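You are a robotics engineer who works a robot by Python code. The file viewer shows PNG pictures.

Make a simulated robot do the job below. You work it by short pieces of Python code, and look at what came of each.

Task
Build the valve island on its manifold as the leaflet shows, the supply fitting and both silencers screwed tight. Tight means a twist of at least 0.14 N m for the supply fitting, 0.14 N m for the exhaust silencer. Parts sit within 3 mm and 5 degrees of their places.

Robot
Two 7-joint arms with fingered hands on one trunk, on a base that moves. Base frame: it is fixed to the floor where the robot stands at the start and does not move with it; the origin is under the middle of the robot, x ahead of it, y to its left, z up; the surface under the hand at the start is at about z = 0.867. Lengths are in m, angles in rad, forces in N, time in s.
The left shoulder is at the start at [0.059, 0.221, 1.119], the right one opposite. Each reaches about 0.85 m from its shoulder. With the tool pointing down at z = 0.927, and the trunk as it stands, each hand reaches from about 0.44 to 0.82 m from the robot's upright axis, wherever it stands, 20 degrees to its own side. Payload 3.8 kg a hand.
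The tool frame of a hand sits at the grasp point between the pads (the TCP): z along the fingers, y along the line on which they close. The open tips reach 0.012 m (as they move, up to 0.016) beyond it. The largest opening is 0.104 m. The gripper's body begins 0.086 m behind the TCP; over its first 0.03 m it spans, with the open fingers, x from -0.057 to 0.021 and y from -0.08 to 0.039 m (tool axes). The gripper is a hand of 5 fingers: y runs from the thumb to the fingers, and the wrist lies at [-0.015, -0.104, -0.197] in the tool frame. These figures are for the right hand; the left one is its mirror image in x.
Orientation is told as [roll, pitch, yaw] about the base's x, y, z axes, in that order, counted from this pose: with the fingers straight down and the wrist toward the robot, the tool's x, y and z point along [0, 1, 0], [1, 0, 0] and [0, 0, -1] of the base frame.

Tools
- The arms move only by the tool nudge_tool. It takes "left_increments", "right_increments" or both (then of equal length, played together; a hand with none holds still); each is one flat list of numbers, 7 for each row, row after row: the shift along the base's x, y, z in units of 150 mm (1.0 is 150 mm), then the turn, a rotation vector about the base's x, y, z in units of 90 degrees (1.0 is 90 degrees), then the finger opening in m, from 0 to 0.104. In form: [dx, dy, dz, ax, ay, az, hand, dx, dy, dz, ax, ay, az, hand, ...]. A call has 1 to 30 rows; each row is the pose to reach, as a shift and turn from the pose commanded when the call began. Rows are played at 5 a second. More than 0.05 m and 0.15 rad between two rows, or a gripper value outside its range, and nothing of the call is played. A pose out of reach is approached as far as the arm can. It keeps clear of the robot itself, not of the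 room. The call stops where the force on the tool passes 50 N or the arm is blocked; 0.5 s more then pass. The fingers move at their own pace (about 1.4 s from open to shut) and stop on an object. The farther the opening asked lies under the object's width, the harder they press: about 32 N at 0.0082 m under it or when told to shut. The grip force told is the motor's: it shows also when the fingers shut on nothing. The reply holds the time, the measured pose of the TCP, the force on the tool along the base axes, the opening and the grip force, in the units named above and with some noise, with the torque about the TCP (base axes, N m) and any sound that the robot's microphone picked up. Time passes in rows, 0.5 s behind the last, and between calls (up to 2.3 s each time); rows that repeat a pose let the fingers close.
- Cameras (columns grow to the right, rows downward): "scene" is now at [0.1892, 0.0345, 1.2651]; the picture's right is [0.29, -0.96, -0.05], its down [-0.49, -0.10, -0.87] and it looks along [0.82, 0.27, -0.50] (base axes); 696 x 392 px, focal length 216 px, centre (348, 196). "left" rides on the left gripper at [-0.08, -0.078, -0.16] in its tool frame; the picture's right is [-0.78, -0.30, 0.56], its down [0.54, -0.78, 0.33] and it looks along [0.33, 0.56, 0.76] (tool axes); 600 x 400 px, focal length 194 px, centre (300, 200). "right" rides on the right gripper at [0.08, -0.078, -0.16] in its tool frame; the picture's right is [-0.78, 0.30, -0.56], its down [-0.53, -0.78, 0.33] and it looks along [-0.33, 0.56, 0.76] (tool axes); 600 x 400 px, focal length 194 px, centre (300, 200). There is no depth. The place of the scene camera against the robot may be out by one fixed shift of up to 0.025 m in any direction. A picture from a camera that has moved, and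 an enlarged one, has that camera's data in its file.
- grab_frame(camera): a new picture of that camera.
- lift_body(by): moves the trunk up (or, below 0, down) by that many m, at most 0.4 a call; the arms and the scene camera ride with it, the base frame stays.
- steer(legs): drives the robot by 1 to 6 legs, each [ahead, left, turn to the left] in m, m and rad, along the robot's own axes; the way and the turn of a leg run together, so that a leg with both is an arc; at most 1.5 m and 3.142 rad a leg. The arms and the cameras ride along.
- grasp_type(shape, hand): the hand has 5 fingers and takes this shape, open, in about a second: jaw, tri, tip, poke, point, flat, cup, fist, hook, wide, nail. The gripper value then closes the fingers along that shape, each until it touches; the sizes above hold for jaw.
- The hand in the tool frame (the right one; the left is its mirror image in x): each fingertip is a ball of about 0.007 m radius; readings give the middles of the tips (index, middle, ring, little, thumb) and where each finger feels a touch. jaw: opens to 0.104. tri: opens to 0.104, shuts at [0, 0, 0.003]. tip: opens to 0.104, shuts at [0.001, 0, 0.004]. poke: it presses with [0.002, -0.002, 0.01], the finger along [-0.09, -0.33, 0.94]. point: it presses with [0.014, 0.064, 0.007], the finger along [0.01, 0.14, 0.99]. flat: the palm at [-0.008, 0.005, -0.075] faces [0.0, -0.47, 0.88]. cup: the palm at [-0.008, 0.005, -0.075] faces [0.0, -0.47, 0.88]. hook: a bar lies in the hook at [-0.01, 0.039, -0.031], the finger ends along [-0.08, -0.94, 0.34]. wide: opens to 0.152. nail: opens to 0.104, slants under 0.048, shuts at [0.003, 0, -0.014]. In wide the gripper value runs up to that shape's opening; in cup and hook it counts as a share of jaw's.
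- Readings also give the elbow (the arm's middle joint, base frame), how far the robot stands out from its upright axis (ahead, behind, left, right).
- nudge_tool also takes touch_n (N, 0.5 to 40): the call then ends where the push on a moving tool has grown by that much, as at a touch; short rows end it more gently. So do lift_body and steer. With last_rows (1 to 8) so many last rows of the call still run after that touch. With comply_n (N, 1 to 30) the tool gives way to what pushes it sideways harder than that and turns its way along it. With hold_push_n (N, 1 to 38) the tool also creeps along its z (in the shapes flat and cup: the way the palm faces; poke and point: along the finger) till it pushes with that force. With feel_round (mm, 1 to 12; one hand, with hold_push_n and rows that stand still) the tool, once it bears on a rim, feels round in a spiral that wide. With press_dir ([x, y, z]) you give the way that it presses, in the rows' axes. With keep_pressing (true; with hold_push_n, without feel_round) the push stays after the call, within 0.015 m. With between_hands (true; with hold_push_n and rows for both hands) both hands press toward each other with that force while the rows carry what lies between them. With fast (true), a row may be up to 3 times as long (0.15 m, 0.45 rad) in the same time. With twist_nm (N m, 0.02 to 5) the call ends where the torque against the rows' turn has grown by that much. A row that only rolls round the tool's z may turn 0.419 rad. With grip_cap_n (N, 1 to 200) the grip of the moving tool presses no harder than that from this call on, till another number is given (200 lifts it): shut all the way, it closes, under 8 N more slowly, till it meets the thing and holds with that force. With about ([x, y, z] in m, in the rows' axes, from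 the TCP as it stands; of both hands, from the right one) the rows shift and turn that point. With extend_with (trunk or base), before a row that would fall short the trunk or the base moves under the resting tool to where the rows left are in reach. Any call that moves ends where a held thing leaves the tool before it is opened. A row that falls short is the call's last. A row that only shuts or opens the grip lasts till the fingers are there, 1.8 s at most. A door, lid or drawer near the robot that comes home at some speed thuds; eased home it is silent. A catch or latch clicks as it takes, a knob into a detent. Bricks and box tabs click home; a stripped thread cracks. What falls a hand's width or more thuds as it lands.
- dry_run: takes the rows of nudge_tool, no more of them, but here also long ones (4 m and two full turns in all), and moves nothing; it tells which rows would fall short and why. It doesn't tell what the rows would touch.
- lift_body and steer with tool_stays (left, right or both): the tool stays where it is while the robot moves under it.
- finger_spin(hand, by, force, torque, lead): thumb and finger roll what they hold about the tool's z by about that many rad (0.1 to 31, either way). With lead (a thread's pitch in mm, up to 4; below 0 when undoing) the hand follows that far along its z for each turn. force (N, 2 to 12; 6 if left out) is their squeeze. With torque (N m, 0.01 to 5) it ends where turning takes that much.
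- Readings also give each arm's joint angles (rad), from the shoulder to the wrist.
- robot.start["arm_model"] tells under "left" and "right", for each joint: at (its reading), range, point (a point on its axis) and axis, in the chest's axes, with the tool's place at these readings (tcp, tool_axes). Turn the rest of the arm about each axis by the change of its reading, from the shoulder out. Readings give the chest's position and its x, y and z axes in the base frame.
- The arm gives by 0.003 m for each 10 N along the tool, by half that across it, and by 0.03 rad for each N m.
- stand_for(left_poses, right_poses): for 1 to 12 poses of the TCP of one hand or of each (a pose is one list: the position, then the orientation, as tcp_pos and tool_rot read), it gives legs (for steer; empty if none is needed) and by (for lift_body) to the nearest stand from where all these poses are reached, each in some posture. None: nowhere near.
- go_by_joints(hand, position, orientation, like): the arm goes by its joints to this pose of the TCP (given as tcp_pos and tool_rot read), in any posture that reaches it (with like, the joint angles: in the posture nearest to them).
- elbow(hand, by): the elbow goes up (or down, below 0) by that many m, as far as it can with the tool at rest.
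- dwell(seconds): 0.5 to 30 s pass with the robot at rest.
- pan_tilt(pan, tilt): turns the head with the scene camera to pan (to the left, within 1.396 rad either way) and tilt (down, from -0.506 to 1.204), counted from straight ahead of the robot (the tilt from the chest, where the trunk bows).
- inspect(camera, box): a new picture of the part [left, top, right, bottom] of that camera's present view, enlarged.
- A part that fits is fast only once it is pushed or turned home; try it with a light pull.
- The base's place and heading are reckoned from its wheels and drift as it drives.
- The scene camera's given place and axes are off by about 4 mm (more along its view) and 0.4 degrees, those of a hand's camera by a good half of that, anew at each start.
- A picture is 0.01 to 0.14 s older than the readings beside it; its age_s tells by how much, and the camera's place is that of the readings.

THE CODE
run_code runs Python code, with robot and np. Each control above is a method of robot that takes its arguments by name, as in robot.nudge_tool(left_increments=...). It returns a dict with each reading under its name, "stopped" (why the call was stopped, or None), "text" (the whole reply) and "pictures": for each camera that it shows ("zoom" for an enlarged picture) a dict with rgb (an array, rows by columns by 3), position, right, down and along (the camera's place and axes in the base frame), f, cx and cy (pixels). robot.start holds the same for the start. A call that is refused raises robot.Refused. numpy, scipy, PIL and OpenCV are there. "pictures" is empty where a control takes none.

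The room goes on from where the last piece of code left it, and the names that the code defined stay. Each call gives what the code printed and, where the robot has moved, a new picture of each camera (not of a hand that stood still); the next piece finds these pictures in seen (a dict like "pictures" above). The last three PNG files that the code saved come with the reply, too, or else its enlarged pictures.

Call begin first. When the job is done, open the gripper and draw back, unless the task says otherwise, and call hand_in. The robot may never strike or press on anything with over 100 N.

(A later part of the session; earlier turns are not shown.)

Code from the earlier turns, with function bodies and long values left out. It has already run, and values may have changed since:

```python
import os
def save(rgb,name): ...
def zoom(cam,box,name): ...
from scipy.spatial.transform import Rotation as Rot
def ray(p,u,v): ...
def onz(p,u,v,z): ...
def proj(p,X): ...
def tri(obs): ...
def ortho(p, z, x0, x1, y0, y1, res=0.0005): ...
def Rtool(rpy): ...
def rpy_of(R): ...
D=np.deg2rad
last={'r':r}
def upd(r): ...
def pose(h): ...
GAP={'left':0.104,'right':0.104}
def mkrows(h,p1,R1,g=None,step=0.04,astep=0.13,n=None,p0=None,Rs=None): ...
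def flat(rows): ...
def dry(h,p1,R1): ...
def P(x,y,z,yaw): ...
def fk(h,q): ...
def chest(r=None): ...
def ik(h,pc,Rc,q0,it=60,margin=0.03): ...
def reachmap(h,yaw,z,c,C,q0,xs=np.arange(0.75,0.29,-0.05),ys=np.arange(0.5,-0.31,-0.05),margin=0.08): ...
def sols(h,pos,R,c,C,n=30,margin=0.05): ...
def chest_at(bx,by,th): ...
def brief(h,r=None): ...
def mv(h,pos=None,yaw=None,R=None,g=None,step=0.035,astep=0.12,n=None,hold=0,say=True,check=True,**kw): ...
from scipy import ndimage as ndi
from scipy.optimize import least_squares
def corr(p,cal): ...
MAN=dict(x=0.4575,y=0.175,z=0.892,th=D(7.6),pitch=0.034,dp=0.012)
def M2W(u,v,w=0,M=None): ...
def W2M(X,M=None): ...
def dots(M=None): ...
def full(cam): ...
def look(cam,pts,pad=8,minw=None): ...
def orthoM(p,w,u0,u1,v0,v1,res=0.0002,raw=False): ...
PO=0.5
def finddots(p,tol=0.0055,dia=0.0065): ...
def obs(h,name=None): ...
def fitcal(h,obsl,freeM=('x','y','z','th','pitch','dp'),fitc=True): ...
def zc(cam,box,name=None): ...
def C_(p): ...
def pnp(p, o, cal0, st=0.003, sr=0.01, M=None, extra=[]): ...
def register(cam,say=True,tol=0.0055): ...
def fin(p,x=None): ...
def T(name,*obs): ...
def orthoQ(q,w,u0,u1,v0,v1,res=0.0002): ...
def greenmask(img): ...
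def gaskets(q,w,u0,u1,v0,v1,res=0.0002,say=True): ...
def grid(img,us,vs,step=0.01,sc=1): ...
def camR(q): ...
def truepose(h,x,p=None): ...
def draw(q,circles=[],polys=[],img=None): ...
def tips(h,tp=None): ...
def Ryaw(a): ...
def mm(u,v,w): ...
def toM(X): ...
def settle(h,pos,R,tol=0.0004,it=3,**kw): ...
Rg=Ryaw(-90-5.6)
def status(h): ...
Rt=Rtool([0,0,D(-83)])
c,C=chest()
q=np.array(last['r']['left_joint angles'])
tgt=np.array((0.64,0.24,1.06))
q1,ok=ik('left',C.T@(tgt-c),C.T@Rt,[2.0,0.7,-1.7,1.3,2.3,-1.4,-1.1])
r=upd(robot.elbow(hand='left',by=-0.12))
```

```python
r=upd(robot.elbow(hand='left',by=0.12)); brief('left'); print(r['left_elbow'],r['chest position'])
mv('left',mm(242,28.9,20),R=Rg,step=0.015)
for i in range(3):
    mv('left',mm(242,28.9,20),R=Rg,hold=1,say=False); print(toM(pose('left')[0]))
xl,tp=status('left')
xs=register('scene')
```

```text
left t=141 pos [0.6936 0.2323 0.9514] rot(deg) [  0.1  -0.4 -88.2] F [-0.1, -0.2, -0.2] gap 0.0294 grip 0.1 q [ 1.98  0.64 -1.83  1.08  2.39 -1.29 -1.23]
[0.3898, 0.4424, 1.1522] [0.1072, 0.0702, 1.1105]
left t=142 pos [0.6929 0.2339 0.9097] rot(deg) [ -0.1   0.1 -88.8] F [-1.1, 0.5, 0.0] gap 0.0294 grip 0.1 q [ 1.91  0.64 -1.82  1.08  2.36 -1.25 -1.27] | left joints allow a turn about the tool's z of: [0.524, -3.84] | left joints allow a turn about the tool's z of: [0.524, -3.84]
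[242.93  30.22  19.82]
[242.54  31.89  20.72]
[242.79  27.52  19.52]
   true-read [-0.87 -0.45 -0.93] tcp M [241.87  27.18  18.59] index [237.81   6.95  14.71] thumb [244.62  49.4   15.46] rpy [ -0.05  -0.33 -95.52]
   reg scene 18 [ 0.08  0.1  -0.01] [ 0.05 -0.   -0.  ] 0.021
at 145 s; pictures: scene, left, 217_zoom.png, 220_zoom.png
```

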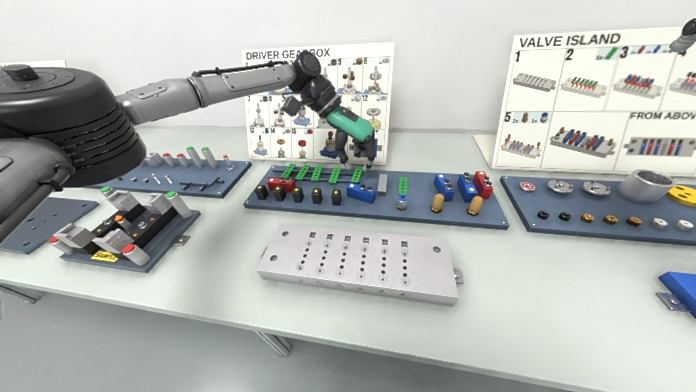

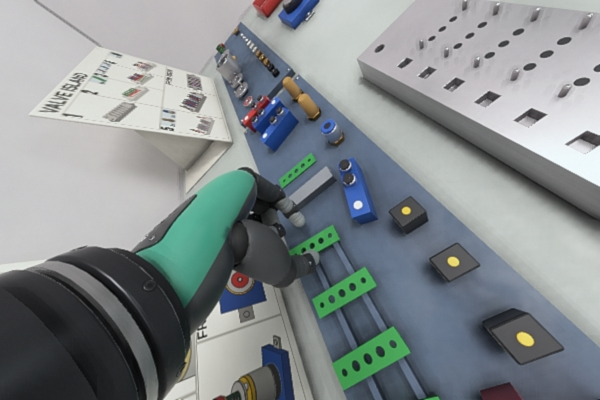

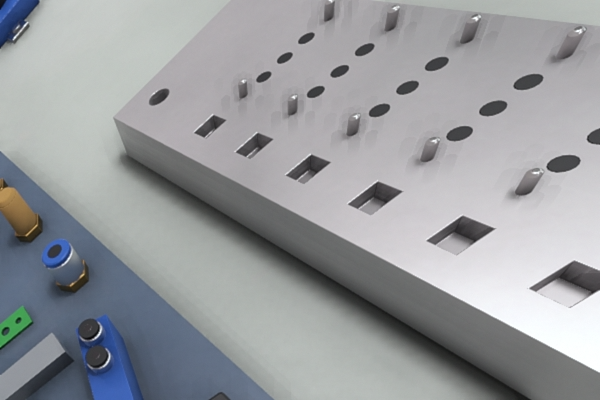

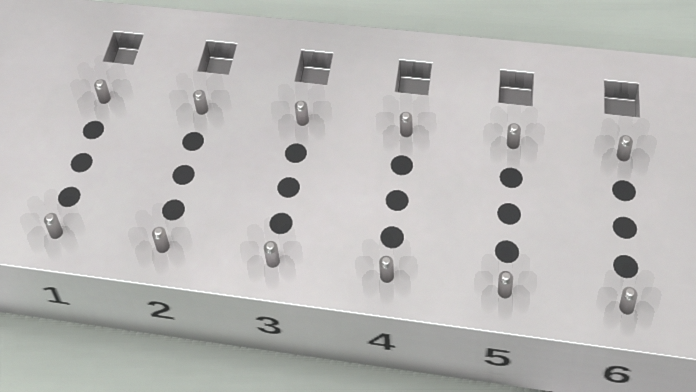

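```python
def log(n,h='left',s=0.5):
    for i in range(n):
        r=upd(robot.dwell(seconds=s)); print(r['time_s'],toM(pose(h)[0]),r['chest position'],r['robot x, y, heading'],np.round(r[h+'_joint angles'],3))
def step(h,d,rv=(0,0,0),n=1,hold=0,g=None,**kw):
    # d in mm in the manifold's axes, rv in degrees, from the commanded pose
    Rz=Rot.from_euler('z',MAN['th']).as_matrix(); dp=Rz@np.array(d,float)/1000; rv=Rz@D(np.array(rv,float))
    if g is not None: GAP[h]=g
    rows=[list(dp*(i/n)/0.15)+list(rv*(i/n)/(np.pi/2))+[GAP[h]] for i in range(1,n+1)]; rows+=[rows[-1]]*hold
    r=upd(robot.nudge_tool(**{h+'_increments':flat(rows)},**kw))
    if r['stopped']: brief(h)
    return r
log(5)
print('step +2 v'); step('left',(0,2,0)); print(toM(pose('left')[0])); log(5)
print('step -0.5 v'); step('left',(0,-0.5,0)); print(toM(pose('left')[0])); log(4)
print('step 0'); step('left',(0,0,0)); print(toM(pose('left')[0])); log(3)
```

```text
147.3 [242.88  27.41  19.42] [0.1075, 0.0701, 1.1103] [0.0826, 0.069, 0.004] [ 1.904  0.651 -1.81   1.093  2.36  -1.234 -1.257]
147.8 [242.78  27.42  19.42] [0.1075, 0.0701, 1.1103] [0.0826, 0.069, 0.004] [ 1.904  0.651 -1.81   1.093  2.36  -1.234 -1.257]
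148.4 [242.88  27.41  19.42] [0.1075, 0.0701, 1.1103] [0.0826, 0.069, 0.004] [ 1.904  0.651 -1.81   1.093  2.36  -1.234 -1.257]
148.9 [242.88  27.41  19.42] [0.1075, 0.0701, 1.1103] [0.0826, 0.069, 0.004] [ 1.904  0.651 -1.81   1.093  2.36  -1.234 -1.257]
149.5 [242.88  27.41  19.42] [0.1075, 0.0701, 1.1103] [0.0826, 0.069, 0.004] [ 1.904  0.651 -1.81   1.093  2.36  -1.234 -1.257]
step +2 v
[242.34  29.49  20.72]
150.6 [242.23  29.41  20.72] [0.1075, 0.0701, 1.1103] [0.0826, 0.069, 0.004] [ 1.906  0.654 -1.81   1.093  2.358 -1.237 -1.258]
151.1 [242.21  29.31  20.72] [0.1075, 0.0701, 1.1103] [0.0826, 0.069, 0.004] [ 1.906  0.654 -1.81   1.093  2.358 -1.237 -1.258]
151.7 [242.2   29.21  20.72] [0.1075, 0.0701, 1.1103] [0.0826, 0.069, 0.004] [ 1.906  0.654 -1.81   1.093  2.358 -1.237 -1.258]
152.2 [242.21  29.31  20.72] [0.1075, 0.0701, 1.1103] [0.0826, 0.069, 0.004] [ 1.906  0.654 -1.81   1.093  2.358 -1.237 -1.258]
152.8 [242.21  29.31  20.72] [0.1075, 0.0701, 1.1103] [0.0826, 0.069, 0.004] [ 1.906  0.654 -1.81   1.093  2.358 -1.237 -1.258]
step -0.5 v
[242.21  29.31  20.72]
153.7 [242.21  29.31  20.72] [0.1075, 0.0701, 1.1103] [0.0826, 0.069, 0.004] [ 1.906  0.654 -1.81   1.093  2.358 -1.237 -1.258]
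154.2 [242.21  29.31  20.72] [0.1075, 0.0701, 1.1103] [0.0826, 0.069, 0.004] [ 1.906  0.654 -1.81   1.093  2.358 -1.237 -1.258]
154.8 [242.21  29.31  20.72] [0.1075, 0.0701, 1.1103] [0.0826, 0.069, 0.004] [ 1.906  0.654 -1.81   1.093  2.358 -1.237 -1.258]
155.3 [242.21  29.31  20.72] [0.1075, 0.0701, 1.1103] [0.0826, 0.069, 0.004] [ 1.906  0.654 -1.81   1.093  2.358 -1.237 -1.258]
step 0
[242.21  29.31  20.72]
156.2 [242.21  29.31  20.72] [0.1075, 0.0701, 1.1103] [0.0826, 0.069, 0.004] [ 1.906  0.654 -1.81   1.093  2.358 -1.237 -1.258]
156.7 [242.21  29.31  20.72] [0.1075, 0.0701, 1.1103] [0.0826, 0.069, 0.004] [ 1.906  0.654 -1.81   1.093  2.358 -1.237 -1.258]
157.3 [242.21  29.31  20.72] [0.1075, 0.0701, 1.1103] [0.0826, 0.069, 0.004] [ 1.906  0.654 -1.81   1.093  2.358 -1.237 -1.258]
at 157 s; pictures: scene
```

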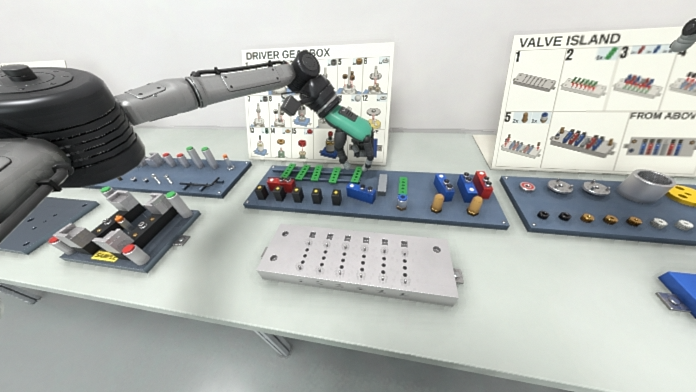

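```python
def path(h,pts,rvs=None,g=None,**kw):
    # pts: list of mm offsets (manifold axes) from the commanded pose
    Rz=Rot.from_euler('z',MAN['th']).as_matrix()
    if g is not None: GAP[h]=g
    rvs=rvs if rvs is not None else [(0,0,0)]*len(pts)
    rows=[list(Rz@np.array(p_,float)/150)+list(Rz@np.array(v_,float)/90)+[GAP[h]] for p_,v_ in zip(pts,rvs)]
    r=upd(robot.nudge_tool(**{h+'_increments':flat(rows)},**kw))
    if r['stopped']: brief(h)
    return r
def hop(h,d,rv=(0,0,0),up=8):
    d=np.array(d,float); return path(h,[d+[0,0,up],d+[0,0,up],d+[0,0,up/2],d+[0,0,up/4],d,d],[rv]*6)
for d in [(0,0,0),(0,0,0),(0,0.4,0),(0,0.4,0),(0,0.4,0),(0,-0.4,0),(0,-0.4,0),(0,-0.4,0),(0.4,0,0),(0.4,0,0),(-0.4,0,0),(-0.4,0,0)]:
    hop('left',d); a=toM(pose('left')[0]); upd(robot.dwell(seconds=0.5)); print(d,a,toM(pose('left')[0]),np.round(np.rad2deg(last['r']['left_tool_rot']),2))
```

```text
(0, 0, 0) [241.57  30.6   20.02] [241.46  30.51  20.02] [  0.11  -0.52 -88.24]
(0, 0, 0) [242.15  28.81  18.82] [242.06  28.92  18.72] [  0.11  -0.52 -88.24]
(0, 0.4, 0) [241.31  30.93  19.72] [241.4   30.82  19.92] [  0.11  -0.52 -88.24]
(0, 0.4, 0) [241.34  31.13  19.62] [241.42  31.02  19.82] [  0.11  -0.52 -88.24]
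(0, 0.4, 0) [240.74  28.79  20.92] [240.85  28.87  21.12] [  0.11  -0.52 -88.24]
(0, -0.4, 0) [239.91  31.82  21.42] [239.91  31.82  21.52] [  0.11  -0.52 -88.24]
(0, -0.4, 0) [240.16  31.38  21.52] [240.24  31.27  21.62] [  0.11  -0.52 -88.24]
(0, -0.4, 0) [240.65  29.71  19.42] [240.55  29.72  19.42] [  0.11  -0.52 -88.24]
(0.4, 0, 0) [242.1   29.22  20.92] [241.98  29.03  20.72] [  0.11  -0.52 -88.24]
(0.4, 0, 0) [241.35  31.23  20.92] [241.34  31.13  20.92] [  0.11  -0.52 -88.24]
(-0.4, 0, 0) [242.06  29.73  21.82] [242.05  29.63  22.02] [  0.11  -0.52 -88.24]
(-0.4, 0, 0) [241.03  28.75  20.42] [241.02  28.65  20.52] [  0.11  -0.52 -88.24]
at 183 s; pictures: scene
```

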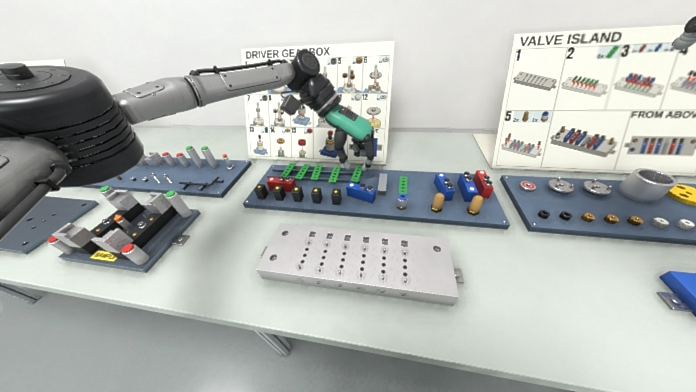

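```python
def tstep(d,**kw):
    a=W2M(pose('left')[0])*1000; step('left',d,**kw); b=W2M(pose('left')[0])*1000
    print(d,kw,'->',np.round(b-a,1),np.round(np.rad2deg(last['r']['left_tool_rot']),2))
for s in [0.3,0.3,0.3,0.3,-0.6,-0.6,0.8,0.8,-1,-1,1.2,-1.2,1.5,-1.5,2,-2,3,-3]:
    tstep((0,s,0))
for s in [0.5,0.5,-1,1,-2,2]:
    tstep((0,s,0),touch_n=5)
for s in [2,-2,2,-2]:
    tstep((0,s,0),n=5)
```

```text
(0, 0.3, 0) {} -> [ 0.1 -0.   0. ] [  0.11  -0.52 -88.24]
(0, 0.3, 0) {} -> [-1.3  0.1  0. ] [  0.11  -0.52 -88.24]
(0, 0.3, 0) {} -> [0.1 0.1 0.2] [  0.11  -0.52 -88.24]
(0, 0.3, 0) {} -> [1.  0.8 0.9] [  0.17  -0.52 -88.24]
(0, -0.6, 0) {} -> [ 0.6 -0.7 -1.2] [  0.11  -0.52 -88.24]
(0, -0.6, 0) {} -> [-0.2  0.   0.2] [  0.11  -0.52 -88.24]
(0, 0.8, 0) {} -> [ 0.1 -0.  -0.1] [  0.11  -0.52 -88.24]
(0, 0.8, 0) {} -> [-1.1  0.4 -1. ] [  0.11  -0.52 -88.24]
(0, -1, 0) {} -> [0. 0. 0.] [  0.11  -0.52 -88.24]
(0, -1, 0) {} -> [-0.1 -0.7 -0.6] [  0.11  -0.52 -88.24]
(0, 1.2, 0) {} -> [1.1 2.3 0.6] [  0.11  -0.52 -88.24]
(0, -1.2, 0) {} -> [ 0.2 -1.  -0.4] [  0.11  -0.52 -88.24]
(0, 1.5, 0) {} -> [1.5 0.  0.3] [  0.11  -0.52 -88.24]
(0, -1.5, 0) {} -> [-1.1 -0.9  0.8] [  0.11  -0.52 -88.24]
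(0, 2, 0) {} -> [-0.4  1.1  0.3] [  0.11  -0.52 -88.24]
(0, -2, 0) {} -> [ 0.7 -1.4 -0.1] [  0.11  -0.52 -88.24]
(0, 3, 0) {} -> [-1.6  3.4  0.1] [  0.11  -0.52 -88.24]
(0, -3, 0) {} -> [ 1.4 -2.6  0.8] [  0.11  -0.52 -88.24]
(0, 0.5, 0) {'touch_n': 5} -> [-0.2  0.2 -1.3] [  0.11  -0.52 -88.24]
(0, 0.5, 0) {'touch_n': 5} -> [0.  0.1 0. ] [  0.11  -0.52 -88.24]
(0, -1, 0) {'touch_n': 5} -> [-1.1 -0.9  0.5] [  0.11  -0.52 -88.24]
(0, 1, 0) {'touch_n': 5} -> [-0.4  1.5 -2.4] [  0.11  -0.52 -88.24]
(0, -2, 0) {'touch_n': 5} -> [-1.1 -0.5  1.5] [  0.11  -0.52 -88.24]
(0, 2, 0) {'touch_n': 5} -> [1.  0.4 0.7] [  0.11  -0.52 -88.24]
(0, 2, 0) {'n': 5} -> [ 1.   1.7 -0.2] [  0.11  -0.52 -88.24]
(0, -2, 0) {'n': 5} -> [-0.4 -0.1  0.4] [  0.11  -0.52 -88.24]
(0, 2, 0) {'n': 5} -> [ 0.6  1.8 -0.2] [  0.11  -0.52 -88.24]
(0, -2, 0) {'n': 5} -> [-0.6 -4.4 -0.5] [  0.11  -0.52 -88.24]
at 202 s; pictures: scene
```

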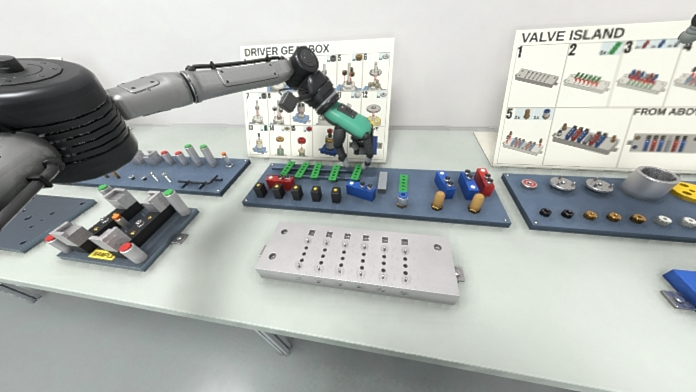

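```python
print(last['r']['chest position'],toM(pose('left')[0]))
for s in [0.3,0.3,0.3,-0.6,-0.6,1,-1,2,-2,3,-3]:
    tstep((0,s,0),comply_n=20)
for s in [0.5,0.5,-1]:
    tstep((s,0,0),comply_n=20)
for s in [3,-3,5,-5]:
    tstep((0,0,s),comply_n=20,n=3)
print(last['r']['text'][-600:])
```

```text
[0.1084, 0.0682, 1.1061] [241.01  29.36  19.82]
(0, 0.3, 0) {'comply_n': 20} -> [ 0.1 -0.1  0. ] [  0.11  -0.52 -88.24]
(0, 0.3, 0) {'comply_n': 20} -> [0. 0. 0.] [  0.11  -0.52 -88.24]
(0, 0.3, 0) {'comply_n': 20} -> [ 0.2  2.2 -0.6] [  0.11  -0.52 -88.24]
(0, -0.6, 0) {'comply_n': 20} -> [ 0.1 -0.2  0.4] [  0.11  -0.52 -88.24]
(0, -0.6, 0) {'comply_n': 20} -> [ 0.8 -0.9  0.3] [  0.11  -0.52 -88.24]
(0, 1, 0) {'comply_n': 20} -> [-2.4  0.3  0.2] [  0.11  -0.46 -88.12]
(0, -1, 0) {'comply_n': 20} -> [ 2.9 -1.5 -1.5] [  0.    -0.34 -88.24]
(0, 2, 0) {'comply_n': 20} -> [-0.9  2.6  0.8] [  0.    -0.34 -88.24]
(0, -2, 0) {'comply_n': 20} -> [-1.  -4.   0.7] [  0.    -0.34 -88.24]
(0, 3, 0) {'comply_n': 20} -> [-0.5  4.4 -0.2] [  0.06  -0.34 -88.24]
(0, -3, 0) {'comply_n': 20} -> [ 1.  -2.1 -0.8] [  0.    -0.34 -88.24]
(0.5, 0, 0) {'comply_n': 20} -> [0.3 0.2 0.4] [  0.    -0.34 -88.24]
(0.5, 0, 0) {'comply_n': 20} -> [ 0.8 -0.9 -0.4] [  0.    -0.34 -88.24]
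(-1, 0, 0) {'comply_n': 20} -> [0. 0. 0.] [  0.    -0.34 -88.24]
(0, 0, 3) {'comply_n': 20, 'n': 3} -> [-1.8  1.2  4.2] [  0.    -0.34 -88.24]
(0, 0, -3) {'comply_n': 20, 'n': 3} -> [ 1.4 -0.7 -3.5] [  0.    -0.34 -88.24]
(0, 0, 5) {'comply_n': 20, 'n': 3} -> [-0.4  0.1  3.9] [  0.    -0.34 -88.24]
(0, 0, -5) {'comply_n': 20, 'n': 3} -> [-0.3 -0.6 -4.3] [  0.    -0.34 -88.24]
: [[0.0009, 0.0581, 0.002], [-0.0095, -0.0043, -0.0474], [-0.0247, -0.0068, -0.0549], [-0.0359, -0.0077, -0.0624], [0.0001, -0.0601, 0.002]]
right_joint angles: [2.213, 1.066, -1.325, 1.861, -1.567, 1.59, -2.494]
right_elbow: [0.2983, -0.3956, 1.1735]
left joints allow a turn about the tool's z of: [0.698, -3.84]
trunk travel left (down, up): [-0.184, 0.273]
robot x, y, heading: [0.0826, 0.069, 0.004]
stands out: [0.674, 0.379, 0.448, 0.535]
chest position: [0.1085, 0.0683, 1.1061]
chest axes: [[0.9802, 0.0042, -0.198], [-0.0043, 1.0, 0.0], [0.198, 0.0009, 0.9802]]
head pan, tilt: [0.3, 0.552]
at 216 s; pictures: scene
```

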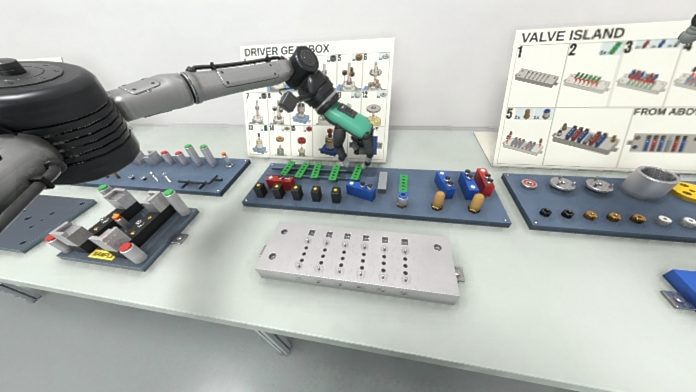

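```python
CMD={}
def resync(h): 
    p_,R_=pose(h); CMD[h]=dict(p=p_.copy(),R=R_.copy(),P=0.7,PR=0.05)
def send(h,rows,say=False,**kw):
    pm0,Rm0=pose(h); k=CMD[h]
    r=upd(robot.nudge_tool(**{h+'_increments':flat(rows)},**kw))
    dp=np.array(rows[-1][:3])*0.15; rv=np.array(rows[-1][3:6])*np.pi/2; pm,Rm=pose(h)
    k['p']=k['p']+dp; k['R']=Rot.from_rotvec(rv).as_matrix()@k['R']
    if r['stopped'] or 'hold_push_n' in kw or 'comply_n' in kw or np.linalg.norm(pm-k['p'])>0.007:
        resync(h)
    else:
        k['P']+=(6*np.linalg.norm(dp))**2+0.01; k['PR']+=(0.1*np.linalg.norm(rv))**2+(0.5*np.linalg.norm(dp))**2
        if np.linalg.norm(pm-pm0)>0.0005:
            K=k['P']/(k['P']+0.7); k['p']=k['p']+K*(pm-k['p']); k['P']*=1-K
        if np.linalg.norm(rv)>1e-4:
            K=k['PR']/(k['PR']+0.04); k['R']=Rot.from_rotvec(K*Rot.from_matrix(Rm@k['R'].T).as_rotvec()).as_matrix()@k['R']; k['PR']*=1-K
    if say or r['stopped']: brief(h)
    return r
def brief(h,r=None):
    r=r or last['r']; rp=np.rad2deg(np.array(r[h+'_tool_rot'])-[0,0,MAN['th']])
    s='%s t=%.0f M%s rot%s F%s gap %.1f grip %.1f q%s elb %.2f'%(h[0],r['time_s'],np.round(toM(r[h+'_tcp_pos']),1),np.round(rp,1),r.get(h+'_mean force',r[h+'_wrist_force']),r[h+'_finger_gap']*1000,r[h+'_gripper_force'],np.round(r[h+'_joint angles'],1),r[h+'_elbow'][2])
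    if r.get('stopped'): s+=' STOPPED: '+str(r['stopped'])
    known=('time_s','left_','right_','trunk travel','robot x','stands out','chest ','head pan','left joints allow','right joints allow')
    ex=[l for l in r['text'].split('\n') if l and not l.startswith(known) and l not in s]
    ex+=[l for l in r['text'].split('\n') if l.startswith(h+'_') and not any(l.startswith(h+'_'+e) for e in ['tcp_pos','tool_rot','wrist_force','wrist_torque','finger_gap','gripper_force','shape','fingertips','joint angles','elbow','mean force'])]
    if ex: s+=' | '+' | '.join(ex)
    print(s)
def mv(h,pos=None,R=None,g=None,step=0.035,astep=0.12,n=None,hold=0,say=True,check=True,**kw):
    k=CMD[h]
    if pos is None: pos=k['p']
    if R is None: R=k['R']
    if g is not None: GAP[h]=g
    rows=mkrows(h,pos,R,step=step,astep=astep,n=n,p0=k['p'],Rs=k['R'])
    if np.linalg.norm(rows[-1][3:6])<1e-9*1e3:
        for r_ in rows: r_[3:6]=[0,0,0]
    rows+=[rows[-1]]*hold
    assert len(rows)<=30,len(rows)
    if check and (np.linalg.norm(np.array(pos)-k['p'])>0.03 or Rot.from_matrix(R@k['R'].T).magnitude()>0.15):
        t=robot.dry_run(**{h+'_increments':flat(rows)})['text']
        if 'every row is in reach' not in t: raise RuntimeError(t)
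    return send(h,rows,say=say,**kw)
RZM=lambda: Rot.from_euler('z',MAN['th']).as_matrix()
def rel(h,d,**kw): return mv(h,CMD[h]['p']+RZM()@np.array(d,float)/1000,**kw)
def grip(h,g,n=1,**kw):
    GAP[h]=g; return send(h,[[0]*6+[g]]*n,say=True,**kw)
resync('left'); resync('right')
for i in range(2): rel('left',(0,0,2*(-1)**i),say=False)
xl,tp=status('left'); bias=tp[0]-pose('left')[0]
mv('left',mm(242.3,28.2,5)-bias,R=Rg,step=0.006)
xl,tp=status('left'); bias=tp[0]-pose('left')[0]
mv('left',mm(242.3,28.2,-12)-bias,step=0.002,touch_n=3)
xl,tp=status('left')
save(look('scene',[mm(242,29,0)])['rgb'],'a.png'); save(look('left',[mm(242,29,-8)])['rgb'],'b.png')
```

```text
true-read [ 0.42 -1.74 -0.65] tcp M [241.58  27.33  18.87] index [237.55   7.11  14.92] thumb [244.28  49.57  15.81] rpy [ -0.11  -0.14 -95.4 ]
l t=221 M[242.   30.4   6. ] rot[  0.2   0.1 -95.8] F[0.5, -0.2, 0.3] gap 29.4 grip 0.0 q[ 1.9  0.7 -1.8  1.1  2.4 -1.2 -1.3] elb 1.12
   true-read [ 0.7  -1.5  -1.36] tcp M [242.56  28.86   4.66] index [238.43   8.69   0.56] thumb [245.4   51.1    1.77] rpy [  0.05   0.27 -95.73]
l t=224 M[242.7  29.6  -5.8] rot[  0.2   0.1 -95.7] F[0.2, -0.3, 0.4] gap 29.9 grip 0.1 q[ 1.9  0.6 -1.8  1.1  2.4 -1.2 -1.3] elb 1.12 STOPPED: stopped in row 9 (left hand): the force on the tool changed by as much as was asked; the commanded pose now lies on the row's line, as far along as the tool got | left_touch: [-, -, -, -, [-0.003, -0.0251, 0.0122]]
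   true-read [ 0.66 -1.18 -1.16] tcp M [243.17  28.39  -6.94] index [239.09   8.22 -11.05] thumb [245.96  50.64  -9.82] rpy [  0.19   0.3  -95.6 ]
at 224 s; pictures: scene, left, a.png, b.png
```

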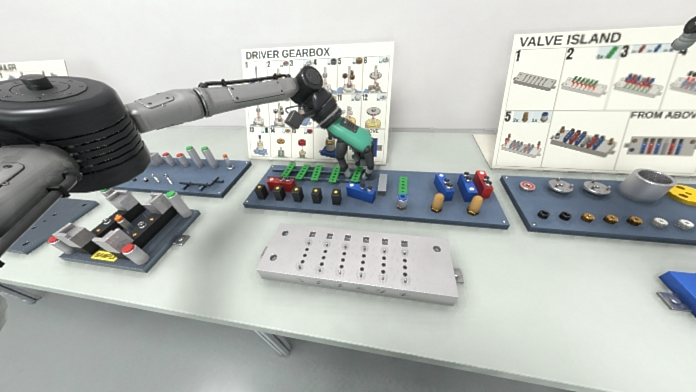

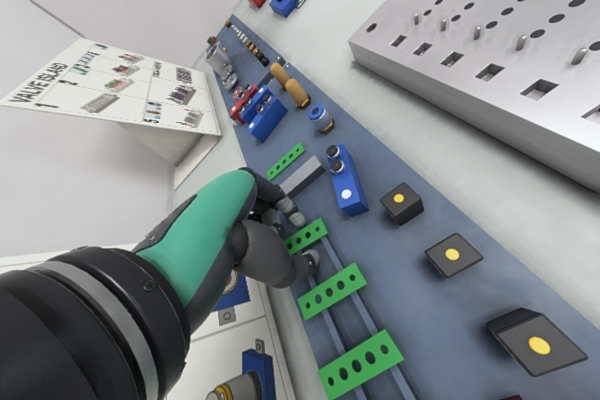

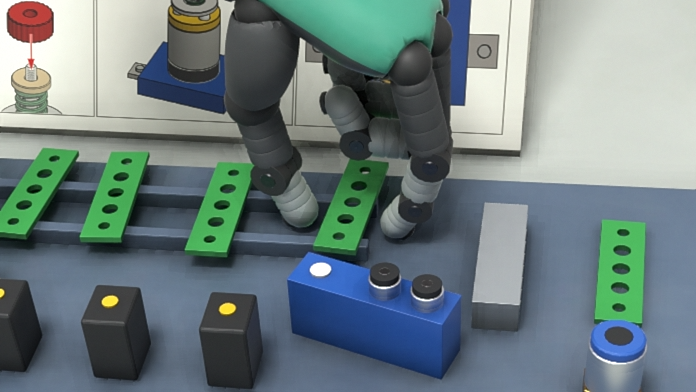

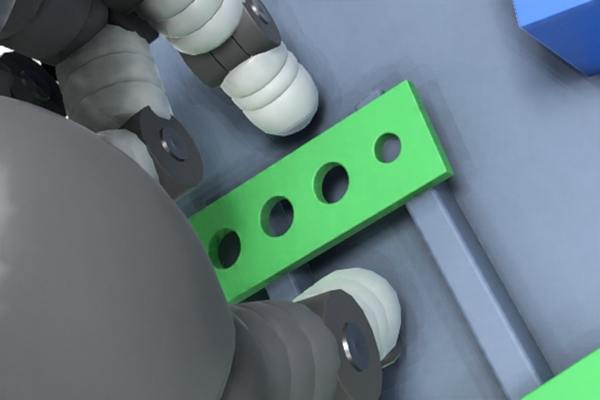

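```python
qa=np.array([1.41,0.48,-0.68,1.08,1.52,-1.72,-1.06]); qb=np.array([1.98,0.64,-1.83,1.08,2.39,-1.29,-1.23]); c,C=chest()
for t in np.linspace(0,1,7):
    p_,R_,pts,_=fk('left',qa+(qb-qa)*t); print(toM(c+C@p_))
print(sorted(os.listdir('.'))[-10:])
print(last['r']['left_fingertips'], last['r']['left_touch'])
```

```text
[240.59  29.18  59.39]
[236.8    9.16  66.62]
[232.87  -2.97  68.6 ]
[230.43  -7.01  66.91]
[230.6   -3.06  63.16]
[233.98   8.62  58.82]
[240.69  27.78  55.1 ]
['.link', '.mark', '.new', '.shown', 'a.png', 'b.png', 'c.png', 'now.json', 'pics', 'printed.txt']
[[-0.0021, 0.0205, 0.004], [0.009, -0.0034, -0.0468], [0.0248, -0.0072, -0.0551], [0.0363, -0.0084, -0.0625], [0.0006, -0.0224, 0.003]] [None, None, None, None, [-0.003, -0.0251, 0.0122]]
at 224 s; pictures: none, as the robot has not moved
```

```python
r=grip('left',0.0,n=2,grip_cap_n=8)
print(r['left_fingertips'])
rel('left',(0,0,20),step=0.005)
save(look('scene',[mm(242,29,10)])['rgb'],'a.png'); save(look('left',[mm(242,29,10)])['rgb'],'b.png')
```

```text
l t=227 M[241.8  29.5  -4.8] rot[  0.2  -0.1 -95.7] F[-0.27, -0.94, 2.15] gap 10.8 grip 6.4 q[ 1.9  0.7 -1.8  1.1  2.4 -1.2 -1.3] elb 1.12 | left_touch: [[-0.0022, 0.0117, 0.0091], -, -, -, [0.0004, -0.0097, 0.0033]]
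[[0.0001, 0.014, 0.0051], [0.009, -0.0034, -0.0468], [0.0248, -0.0072, -0.0551], [0.0367, -0.0087, -0.0618], [-0.0009, -0.0162, 0.0033]]
l t=229 M[241.5  30.5  14.1] rot[  0.2   0.1 -95.7] F[-0.3, -0.8, -0.1] gap 11.5 grip 8.0 q[ 1.9  0.7 -1.8  1.1  2.4 -1.2 -1.3] elb 1.13 | left_touch: [[0.0003, 0.0084, 0.004], -, -, -, [0.0003, -0.0101, 0.0031]]
at 229 s; pictures: scene, left, a.png, b.png
```

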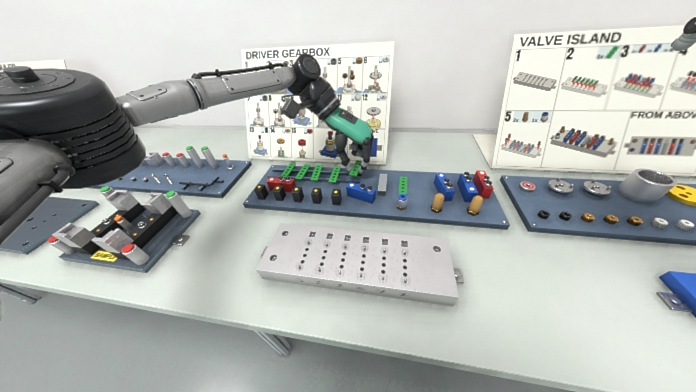

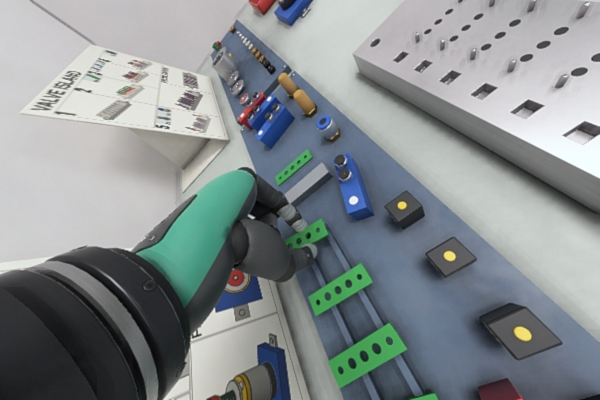

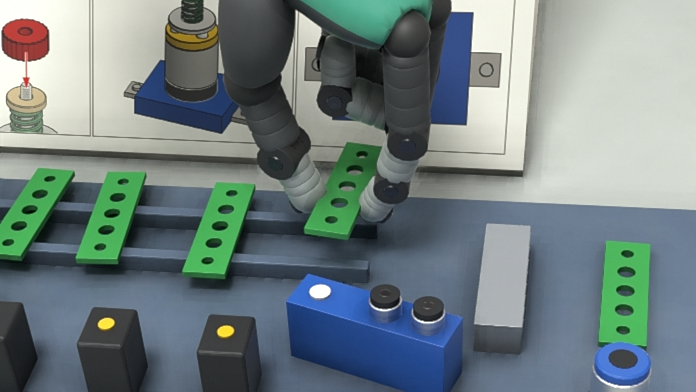

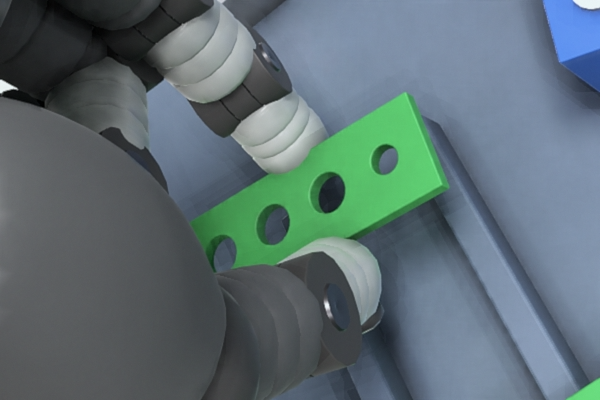

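```python
VS={k:(3.5-k)*33.0 for k in range(1,7)}
rel('left',(0,0,45),step=0.015,say=False)
mv('left',mm(60,70,70),R=Ryaw(-90))
mv('left',mm(-6,VS[1],35),step=0.025)
FEAT={}
for k in range(1,7):
    FEAT['s%d'%k]=('rect',44.9,VS[k],6.5,5.5)
    for j in (-1,0,1): FEAT['d%d%d'%(k,j+1)]=('circ',12.0*j,VS[k],3.5)
FEAT['pL']=('circ',40.8,135,6.4); FEAT['pS']=('circ',-11,135,6.4); FEAT['pR']=('circ',40.8,-135,6.4)
def samples(keys):
    out=[]
    for k in keys:
        f=FEAT[k]
        if f[0]=='circ':
            for a in np.arange(8)*np.pi/4: n_=np.array([np.cos(a),np.sin(a)]); out.append((k,np.array(f[1:3])+f[3]*n_,n_,0.4))
        else:
            for n_,hl,wl in [((1,0),f[3],f[4]),((-1,0),f[3],f[4]),((0,1),f[4],f[3]),((0,-1),f[4],f[3])]:
                n_=np.array(n_,float); t_=np.array([-n_[1],n_[0]])
                for s in (-0.45,0.45): out.append((k,np.array(f[1:3])+hl*n_+s*wl*t_,n_,1.2))
    return out
def edges(q,keys,rng_=2.5):
    g=np.asarray(q['rgb']).astype(np.float32); gray=g.mean(2); sat=g.max(2)-g.min(2); H,W=gray.shape
    s=np.arange(rng_+1.0,-rng_-0.01,-0.05); out=[]
    for k,c_,n_,hw in samples(keys):
        t_=np.array([-n_[1],n_[0]]); pts=c_+s[:,None,None]*n_+np.linspace(-hw,hw,5)[None,:,None]*t_
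        uv=proj(q,M2W(pts[...,0]/1000,pts[...,1]/1000,0))-PO
        if uv[...,0].min()<1 or uv[...,1].min()<1 or uv[...,0].max()>W-2 or uv[...,1].max()>H-2: continue
        pr=ndi.map_coordinates(gray,[uv[...,1],uv[...,0]],order=1).mean(1); sa=ndi.map_coordinates(sat,[uv[...,1],uv[...,0]],order=1).mean(1)
        Lo=np.median(pr[:16])
        if Lo<95 or pr[:16].std()>6 or sa[:16].mean()>25: continue
        idx=np.where(pr<0.85*Lo)[0]
        if not len(idx) or idx[0]<17: continue
        px=np.linalg.norm(uv[-1,2]-uv[0,2])/(len(s)-1); wn=int(max(4,round(2.0/px)))
        i0=idx[0]
        if i0+wn>=len(s): continue
        Li=pr[min(len(s)-1,i0+wn)]
        if Li>0.85*Lo or sa[i0+wn]>30: continue
        th=(Lo+Li)/2; j=np.where(pr<th)[0][0]; f=(pr[j-1]-th)/(pr[j-1]-pr[j]); d=s[j-1]+f*(s[j]-s[j-1])
        e=c_+d*n_; out.append((k,c_,n_,proj(q,mm(e[0],e[1],0)),d))
    return out
OCC=set()
def vis(): return [k for k in FEAT if k not in OCC]
def regfit(qs,st=0.0015,sr=0.003,keys=None,say=True):
    keys=keys or vis(); x=np.zeros(6)
    for rg in (3.0,1.2):
        E=[(q,e) for q in qs for e in edges(corr(q,x),keys,rg)]
        if len(E)<10: print('   too few edges',len(E)); return x,E
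        cs=np.array([e[1] for q,e in E]); ns=np.array([e[2] for q,e in E]); uvn=np.array([((e[3][0]-q['cx'])/q['f'],(e[3][1]-q['cy'])/q['f'],1) for q,e in E])
        def res(x_):
            q=corr(qs[0],x_); d=uvn@camR(q).T; X=q['position']+d*((MAN['z']-q['position'][2])/d[:,2])[:,None]
            return np.r_[(((W2M(X)[:,:2]*1000-cs)*ns).sum(1))/0.15,x_[:3]/st,x_[3:]/sr]
        x=least_squares(res,x,x_scale=0.001,loss='soft_l1').x; s_=least_squares(res,x,x_scale=0.001,loss='cauchy'); x=s_.x
    rr=s_.fun[:-6]*0.15
    if say: print('   edges',len(E),'inl',int((abs(rr)<0.3).sum()),'med',round(np.median(abs(rr)),3),'x',np.round(x[:3]*1000,2),np.round(np.rad2deg(x[3:]),2))
    return x,list(zip(E,rr))
def featpts(): return [mm(u,v,0) for u in (-20,55) for v in (-143,0,143)]
def reg2(cam,say=True):
    qs=[fin(look(cam,[mm(u,v,0) for u in (-20,55) for v in vv],pad=4)) for vv in ((143,10),(10,-143))]
    return regfit(qs,say=say)[0]
upd(robot.dwell(seconds=0.5))
for cam in ('left','scene'):
    x=register(cam); x2=reg2(cam)
    qs=[fin(look(cam,[mm(u,v,0) for u in (-20,55) for v in vv],pad=4),x) for vv in ((143,10),(10,-143))]
    E=[e for q in qs for e in edges(q,vis(),1.2)]
    for kk in ['s','pL','pS','pR','d']:
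        ee=[e for e in E if e[0].startswith(kk)]
        if len(ee)>4:
            A=np.array([[e[2][0],e[2][1],e[2][0]**2,e[2][1]**2] for e in ee]); b=np.array([e[4] for e in ee]); print(cam,kk,len(ee),np.round(np.linalg.lstsq(A,b,rcond=None)[0],2))
save(look('left',[mm(0,VS[1],30)])['rgb'],'a.png'); save(look('scene',[mm(0,VS[1],20)])['rgb'],'b.png')
```

```text
l t=234 M[61.8 70.4 67.8] rot[ -0.1  -0.2 -90.1] F[-0.3, -0.1, 0.0] gap 11.6 grip 8.3 q[ 2.1  1.3 -1.8  2.   2.2 -1.1 -0.8] elb 1.14 | left_touch: [[-0.0003, 0.008, 0.0046], -, -, -, [0.0001, -0.0097, 0.0028]]
l t=236 M[-5.3 83.3 35.5] rot[ -0.1  -0.2 -90.1] F[0.0, -0.2, -0.6] gap 11.6 grip 8.2 q[ 2.1  1.5 -1.8  2.3  2.  -1.1 -0.7] elb 1.11 | left_touch: [[-0.0005, 0.0079, 0.0038], -, -, -, [-0.0004, -0.0096, 0.0032]]
   reg left 13 [-2.34 -0.38 -0.2 ] [-0.36  0.29  0.08] 0.207
   edges 150 inl 135 med 0.122 x [-1.47  0.81  1.25] [-0.1   0.13  0.04]
left s 10 [-0.04  0.14 -0.22 -0.16]
left pL 5 [ 0.73  0.67 -0.24 -0.15]
left pS 8 [-0.09  0.66 -0.08  0.04]
left pR 5 [-0.1   0.77 -0.23 -0.54]
left d 150 [ 0.    0.05 -0.18 -0.13]
   reg scene 17 [ 0.03 -0.02  0.02] [ 0.03 -0.   -0.  ] 0.025
   edges 260 inl 253 med 0.107 x [-0.45  0.87 -0.5 ] [ 0.19  0.06 -0.03]
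scene s 54 [-0.22 -0.03 -0.23 -0.14]
scene pS 8 [-0.27 -0.17 -0.17 -0.03]
scene pR 8 [-0.11  0.14 -0.11 -0.1 ]
scene d 186 [-0.02 -0.01 -0.08 -0.12]
at 240 s; pictures: scene, left, a.png, b.png
```

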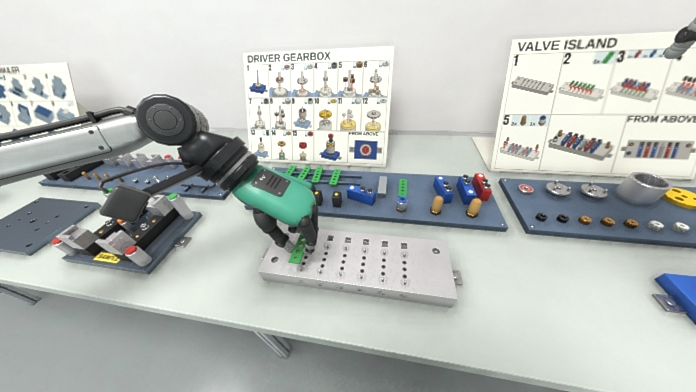

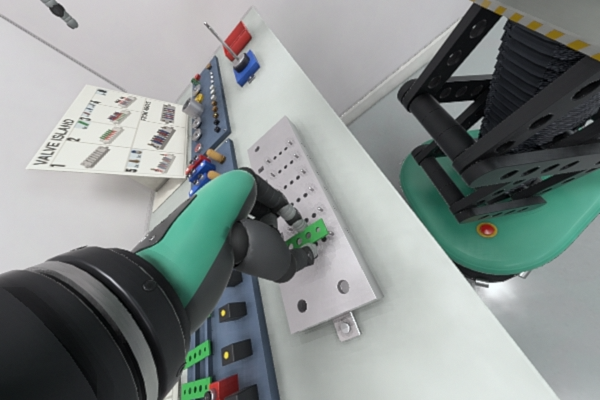

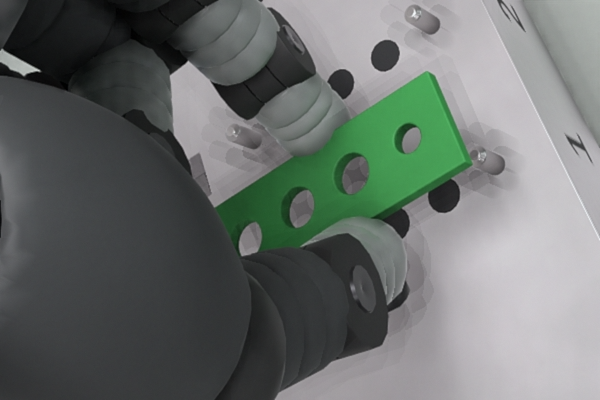

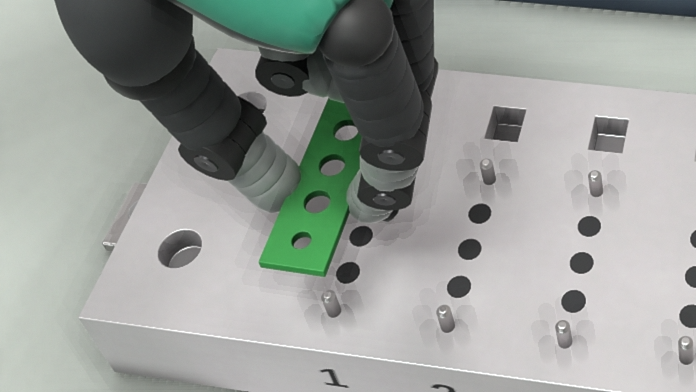

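```python
for k,f in list(FEAT.items()):
    if k[0]=='s': FEAT[k]=('rect',44.85,f[2],6.3,5.35)
    elif k[0]=='d': FEAT[k]=('circ',f[1],f[2],3.38)
    else: FEAT[k]=('circ',f[1],f[2],6.25)
def sdrect(x,y,a,b):
    dx=np.abs(x)-a; dy=np.abs(y)-b; return np.hypot(np.maximum(dx,0),np.maximum(dy,0))+np.minimum(np.maximum(dx,dy),0)
def sdgasket(x,y):
    d=sdrect(x,y,32,9)
    for u,r_ in [(-24,2.5),(24,2.5),(-12,3.5),(0,3.5),(12,3.5)]: d=np.maximum(d,r_-np.hypot(x-u,y))
    return d
def contour(score,th):
    s=ndi.gaussian_filter(score.astype(float),0.6)-th; pts=[]
    a,b=s[:,:-1],s[:,1:]; i,j=np.where(a*b<0); pts.append(np.c_[j+a[i,j]/(a[i,j]-b[i,j]),i])
    a,b=s[:-1],s[1:]; i,j=np.where(a*b<0); pts.append(np.c_[j,i+a[i,j]/(a[i,j]-b[i,j])])
    return np.vstack(pts)+PO
def green(rgb): f=np.asarray(rgb).astype(float); return f[...,1]-(f[...,0]+f[...,2])/2
def raysM(q,uv):
    d=np.c_[(uv[:,0]-q['cx'])/q['f'],(uv[:,1]-q['cy'])/q['f'],np.ones(len(uv))]@camR(q).T
    return W2M(q['position'])*1000,d@RZM()
def Rof(x): return Rot.from_euler('xyz',x[3:6],degrees=True).as_matrix()
def sdist(x,o,d,sdf,z0,z1,ns=5):
    R=Rof(x); ol=R.T@(o-x[:3]); dl=d@R; out=None
    for z in np.linspace(z0,z1,ns):
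        t=(z-ol[2])/dl[:,2]; v=sdf(ol[0]+t*dl[:,0],ol[1]+t*dl[:,1]); out=v if out is None else np.minimum(out,v)
    return out
def fitsil(views,x0,sdf,z0,z1,pri=(5,5,5,3,5,5),gates=(5,2,0.8),ns=5,say=True):
    # views: (picture, contour pixels); x = u,v,w (mm), roll about u, pitch about v, yaw (deg) in the manifold's frame
    x0=np.array(x0,float); x=np.r_[x0,0.0]; RS=[raysM(q,uv) for q,uv in views]
    for gate in gates:
        sel=[(o,d[np.abs(sdist(x,o,d,sdf,z0,z1,ns))<gate][::2]) for o,d in RS]
        def res(x_): return np.r_[np.concatenate([sdist(x_,o,d,sdf,z0,z1,ns)-x_[6] for o,d in sel])/(gate/5),(x_[:6]-x0)/np.array(pri),x_[6]/0.05]
        s=least_squares(res,x,loss='cauchy'); x=s.x
    rr=s.fun[:-7]*gate/5
    if say: print('   fit',np.round(x[:6],2),'grow %.2f'%x[6],'n',[len(d) for o,d in sel],'med %.3f'%np.median(abs(rr)))
    return x[:6]
def boxpolys(x,a,b,z0,z1):
    R=Rof(x); return [[mm(*(x[:3]+R@np.array([sx*a,sy*b,z]))) for sx,sy in [(1,1),(1,-1),(-1,-1),(-1,1)]] for z in (z0,z1)]
def gcont(q):
    s=green(q['rgb']); v=s[s>25]; return contour(s,0.38*np.median(v) if len(v) else 25)
def side(a,b):
    H=max(a.shape[0],b.shape[0]); return np.hstack([np.pad(i,((0,H-i.shape[0]),(0,0),(0,0))) for i in (a,b)])
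def stereo(h,pts,say=False):
    upd(robot.dwell(seconds=0.5))
    xl=reg2(h,say); xs=reg2('scene',say); tp=truepose(h,xl)
    return fin(look(h,pts,pad=4),xl),fin(look('scene',pts,pad=4),xs),tp
def gmeas(h,x0,name='a.png'):
    a,b,tp=stereo(h,[mm(x0[0]+s*34,x0[1]+t*12,x0[2]) for s in (-1,1) for t in (-1,1)])
    x=fitsil([(a,gcont(a)),(b,gcont(b))],x0,sdgasket,-1.5,1.5); pl=boxpolys(x,32,9,-1.5,1.5)
    save(side(draw(a,polys=pl),draw(b,polys=pl)),name)
    print('   in hand (M axes, from true tcp)',np.round(x[:3]-toM(tp[0]),2),' from read tcp',np.round(x[:3]-toM(pose(h)[0]),2))
    return x,tp
x,tp=gmeas('left',[0,83,31,0,0,0])
x,tp=gmeas('left',x)
```

```text
fit [ 1.1  84.76 32.17  1.84  1.07 -0.43] grow -0.24 n [510, 322] med 0.100
   in hand (M axes, from true tcp) [ 4.3   1.65 -2.61]  from read tcp [ 6.16  1.48 -3.25]
   fit [ 1.05 84.91 32.23  1.28  1.09 -0.79] grow -0.25 n [512, 322] med 0.077
   in hand (M axes, from true tcp) [ 4.26  1.81 -2.56]  from read tcp [ 6.11  1.63 -3.19]
at 248 s; pictures: scene, a.png
```

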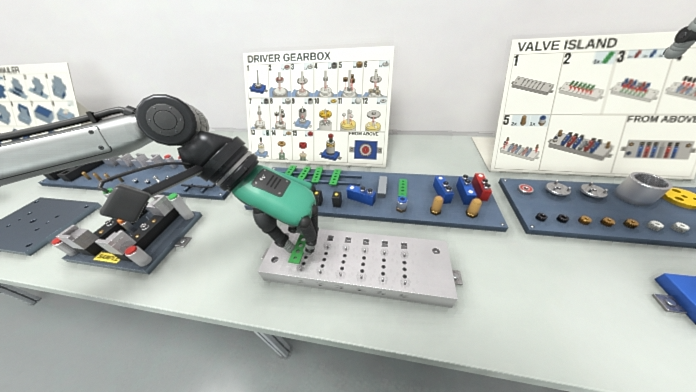

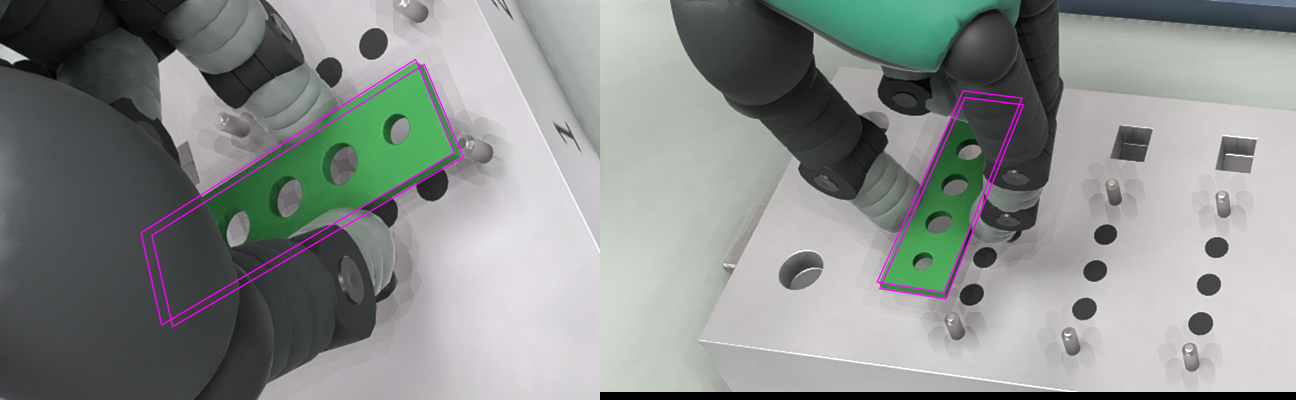

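```python
a,b,tp=stereo('left',[mm(x[0]+s*34,x[1]+t*12,x[2]) for s in (-1,1) for t in (-1,1)],say=True)
vw=[(a,gcont(a)),(b,gcont(b))]
for t in (1.5,2,2.5):
  for rp in (2.4,2.5,2.6):
    def sdg(x_,y_,rp=rp):
        d=sdrect(x_,y_,32,9)
        for u,r_ in [(-24,rp),(24,rp),(-12,3.5),(0,3.5),(12,3.5)]: d=np.maximum(d,r_-np.hypot(x_-u,y_))
        return d
    print(t,rp,end=''); fitsil(vw,x,sdg,-t/2,t/2,gates=(2,0.8,0.5))
```

```text
edges 177 inl 176 med 0.04 x [-1.48  0.66  1.26] [-0.12  0.1   0.03]
   edges 260 inl 257 med 0.026 x [-0.18  0.95 -0.39] [ 0.19  0.02 -0.03]
1.5 2.4   fit [ 1.27 84.84 32.46  2.43  0.67 -0.89] grow 0.11 n [512, 303] med 0.074
1.5 2.5   fit [ 1.32 84.79 32.37  2.59  0.86 -0.98] grow 0.12 n [512, 290] med 0.072
1.5 2.6   fit [ 1.44 84.68 32.17  2.22  1.34 -1.25] grow 0.10 n [512, 290] med 0.079
2 2.4   fit [ 1.27 84.66 32.23  1.51  0.92 -1.42] grow 0.01 n [507, 310] med 0.069
2 2.5   fit [ 1.29 84.64 32.25  1.65  0.85 -1.46] grow 0.02 n [507, 309] med 0.079
2 2.6   fit [ 1.26 84.65 32.22  1.63  0.91 -1.44] grow 0.03 n [507, 309] med 0.071
2.5 2.4   fit [ 1.34 84.7  32.04  2.39  1.39 -1.28] grow -0.09 n [502, 294] med 0.058
2.5 2.5   fit [ 1.37 84.7  32.04  2.45  1.41 -1.26] grow -0.09 n [504, 297] med 0.062
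2.5 2.6   fit [ 1.39 84.71 32.06  2.33  1.39 -1.26] grow -0.09 n [501, 296] med 0.072
at 252 s; pictures: scene, 410_zoom.png, 413_zoom.png, 415_zoom.png
```

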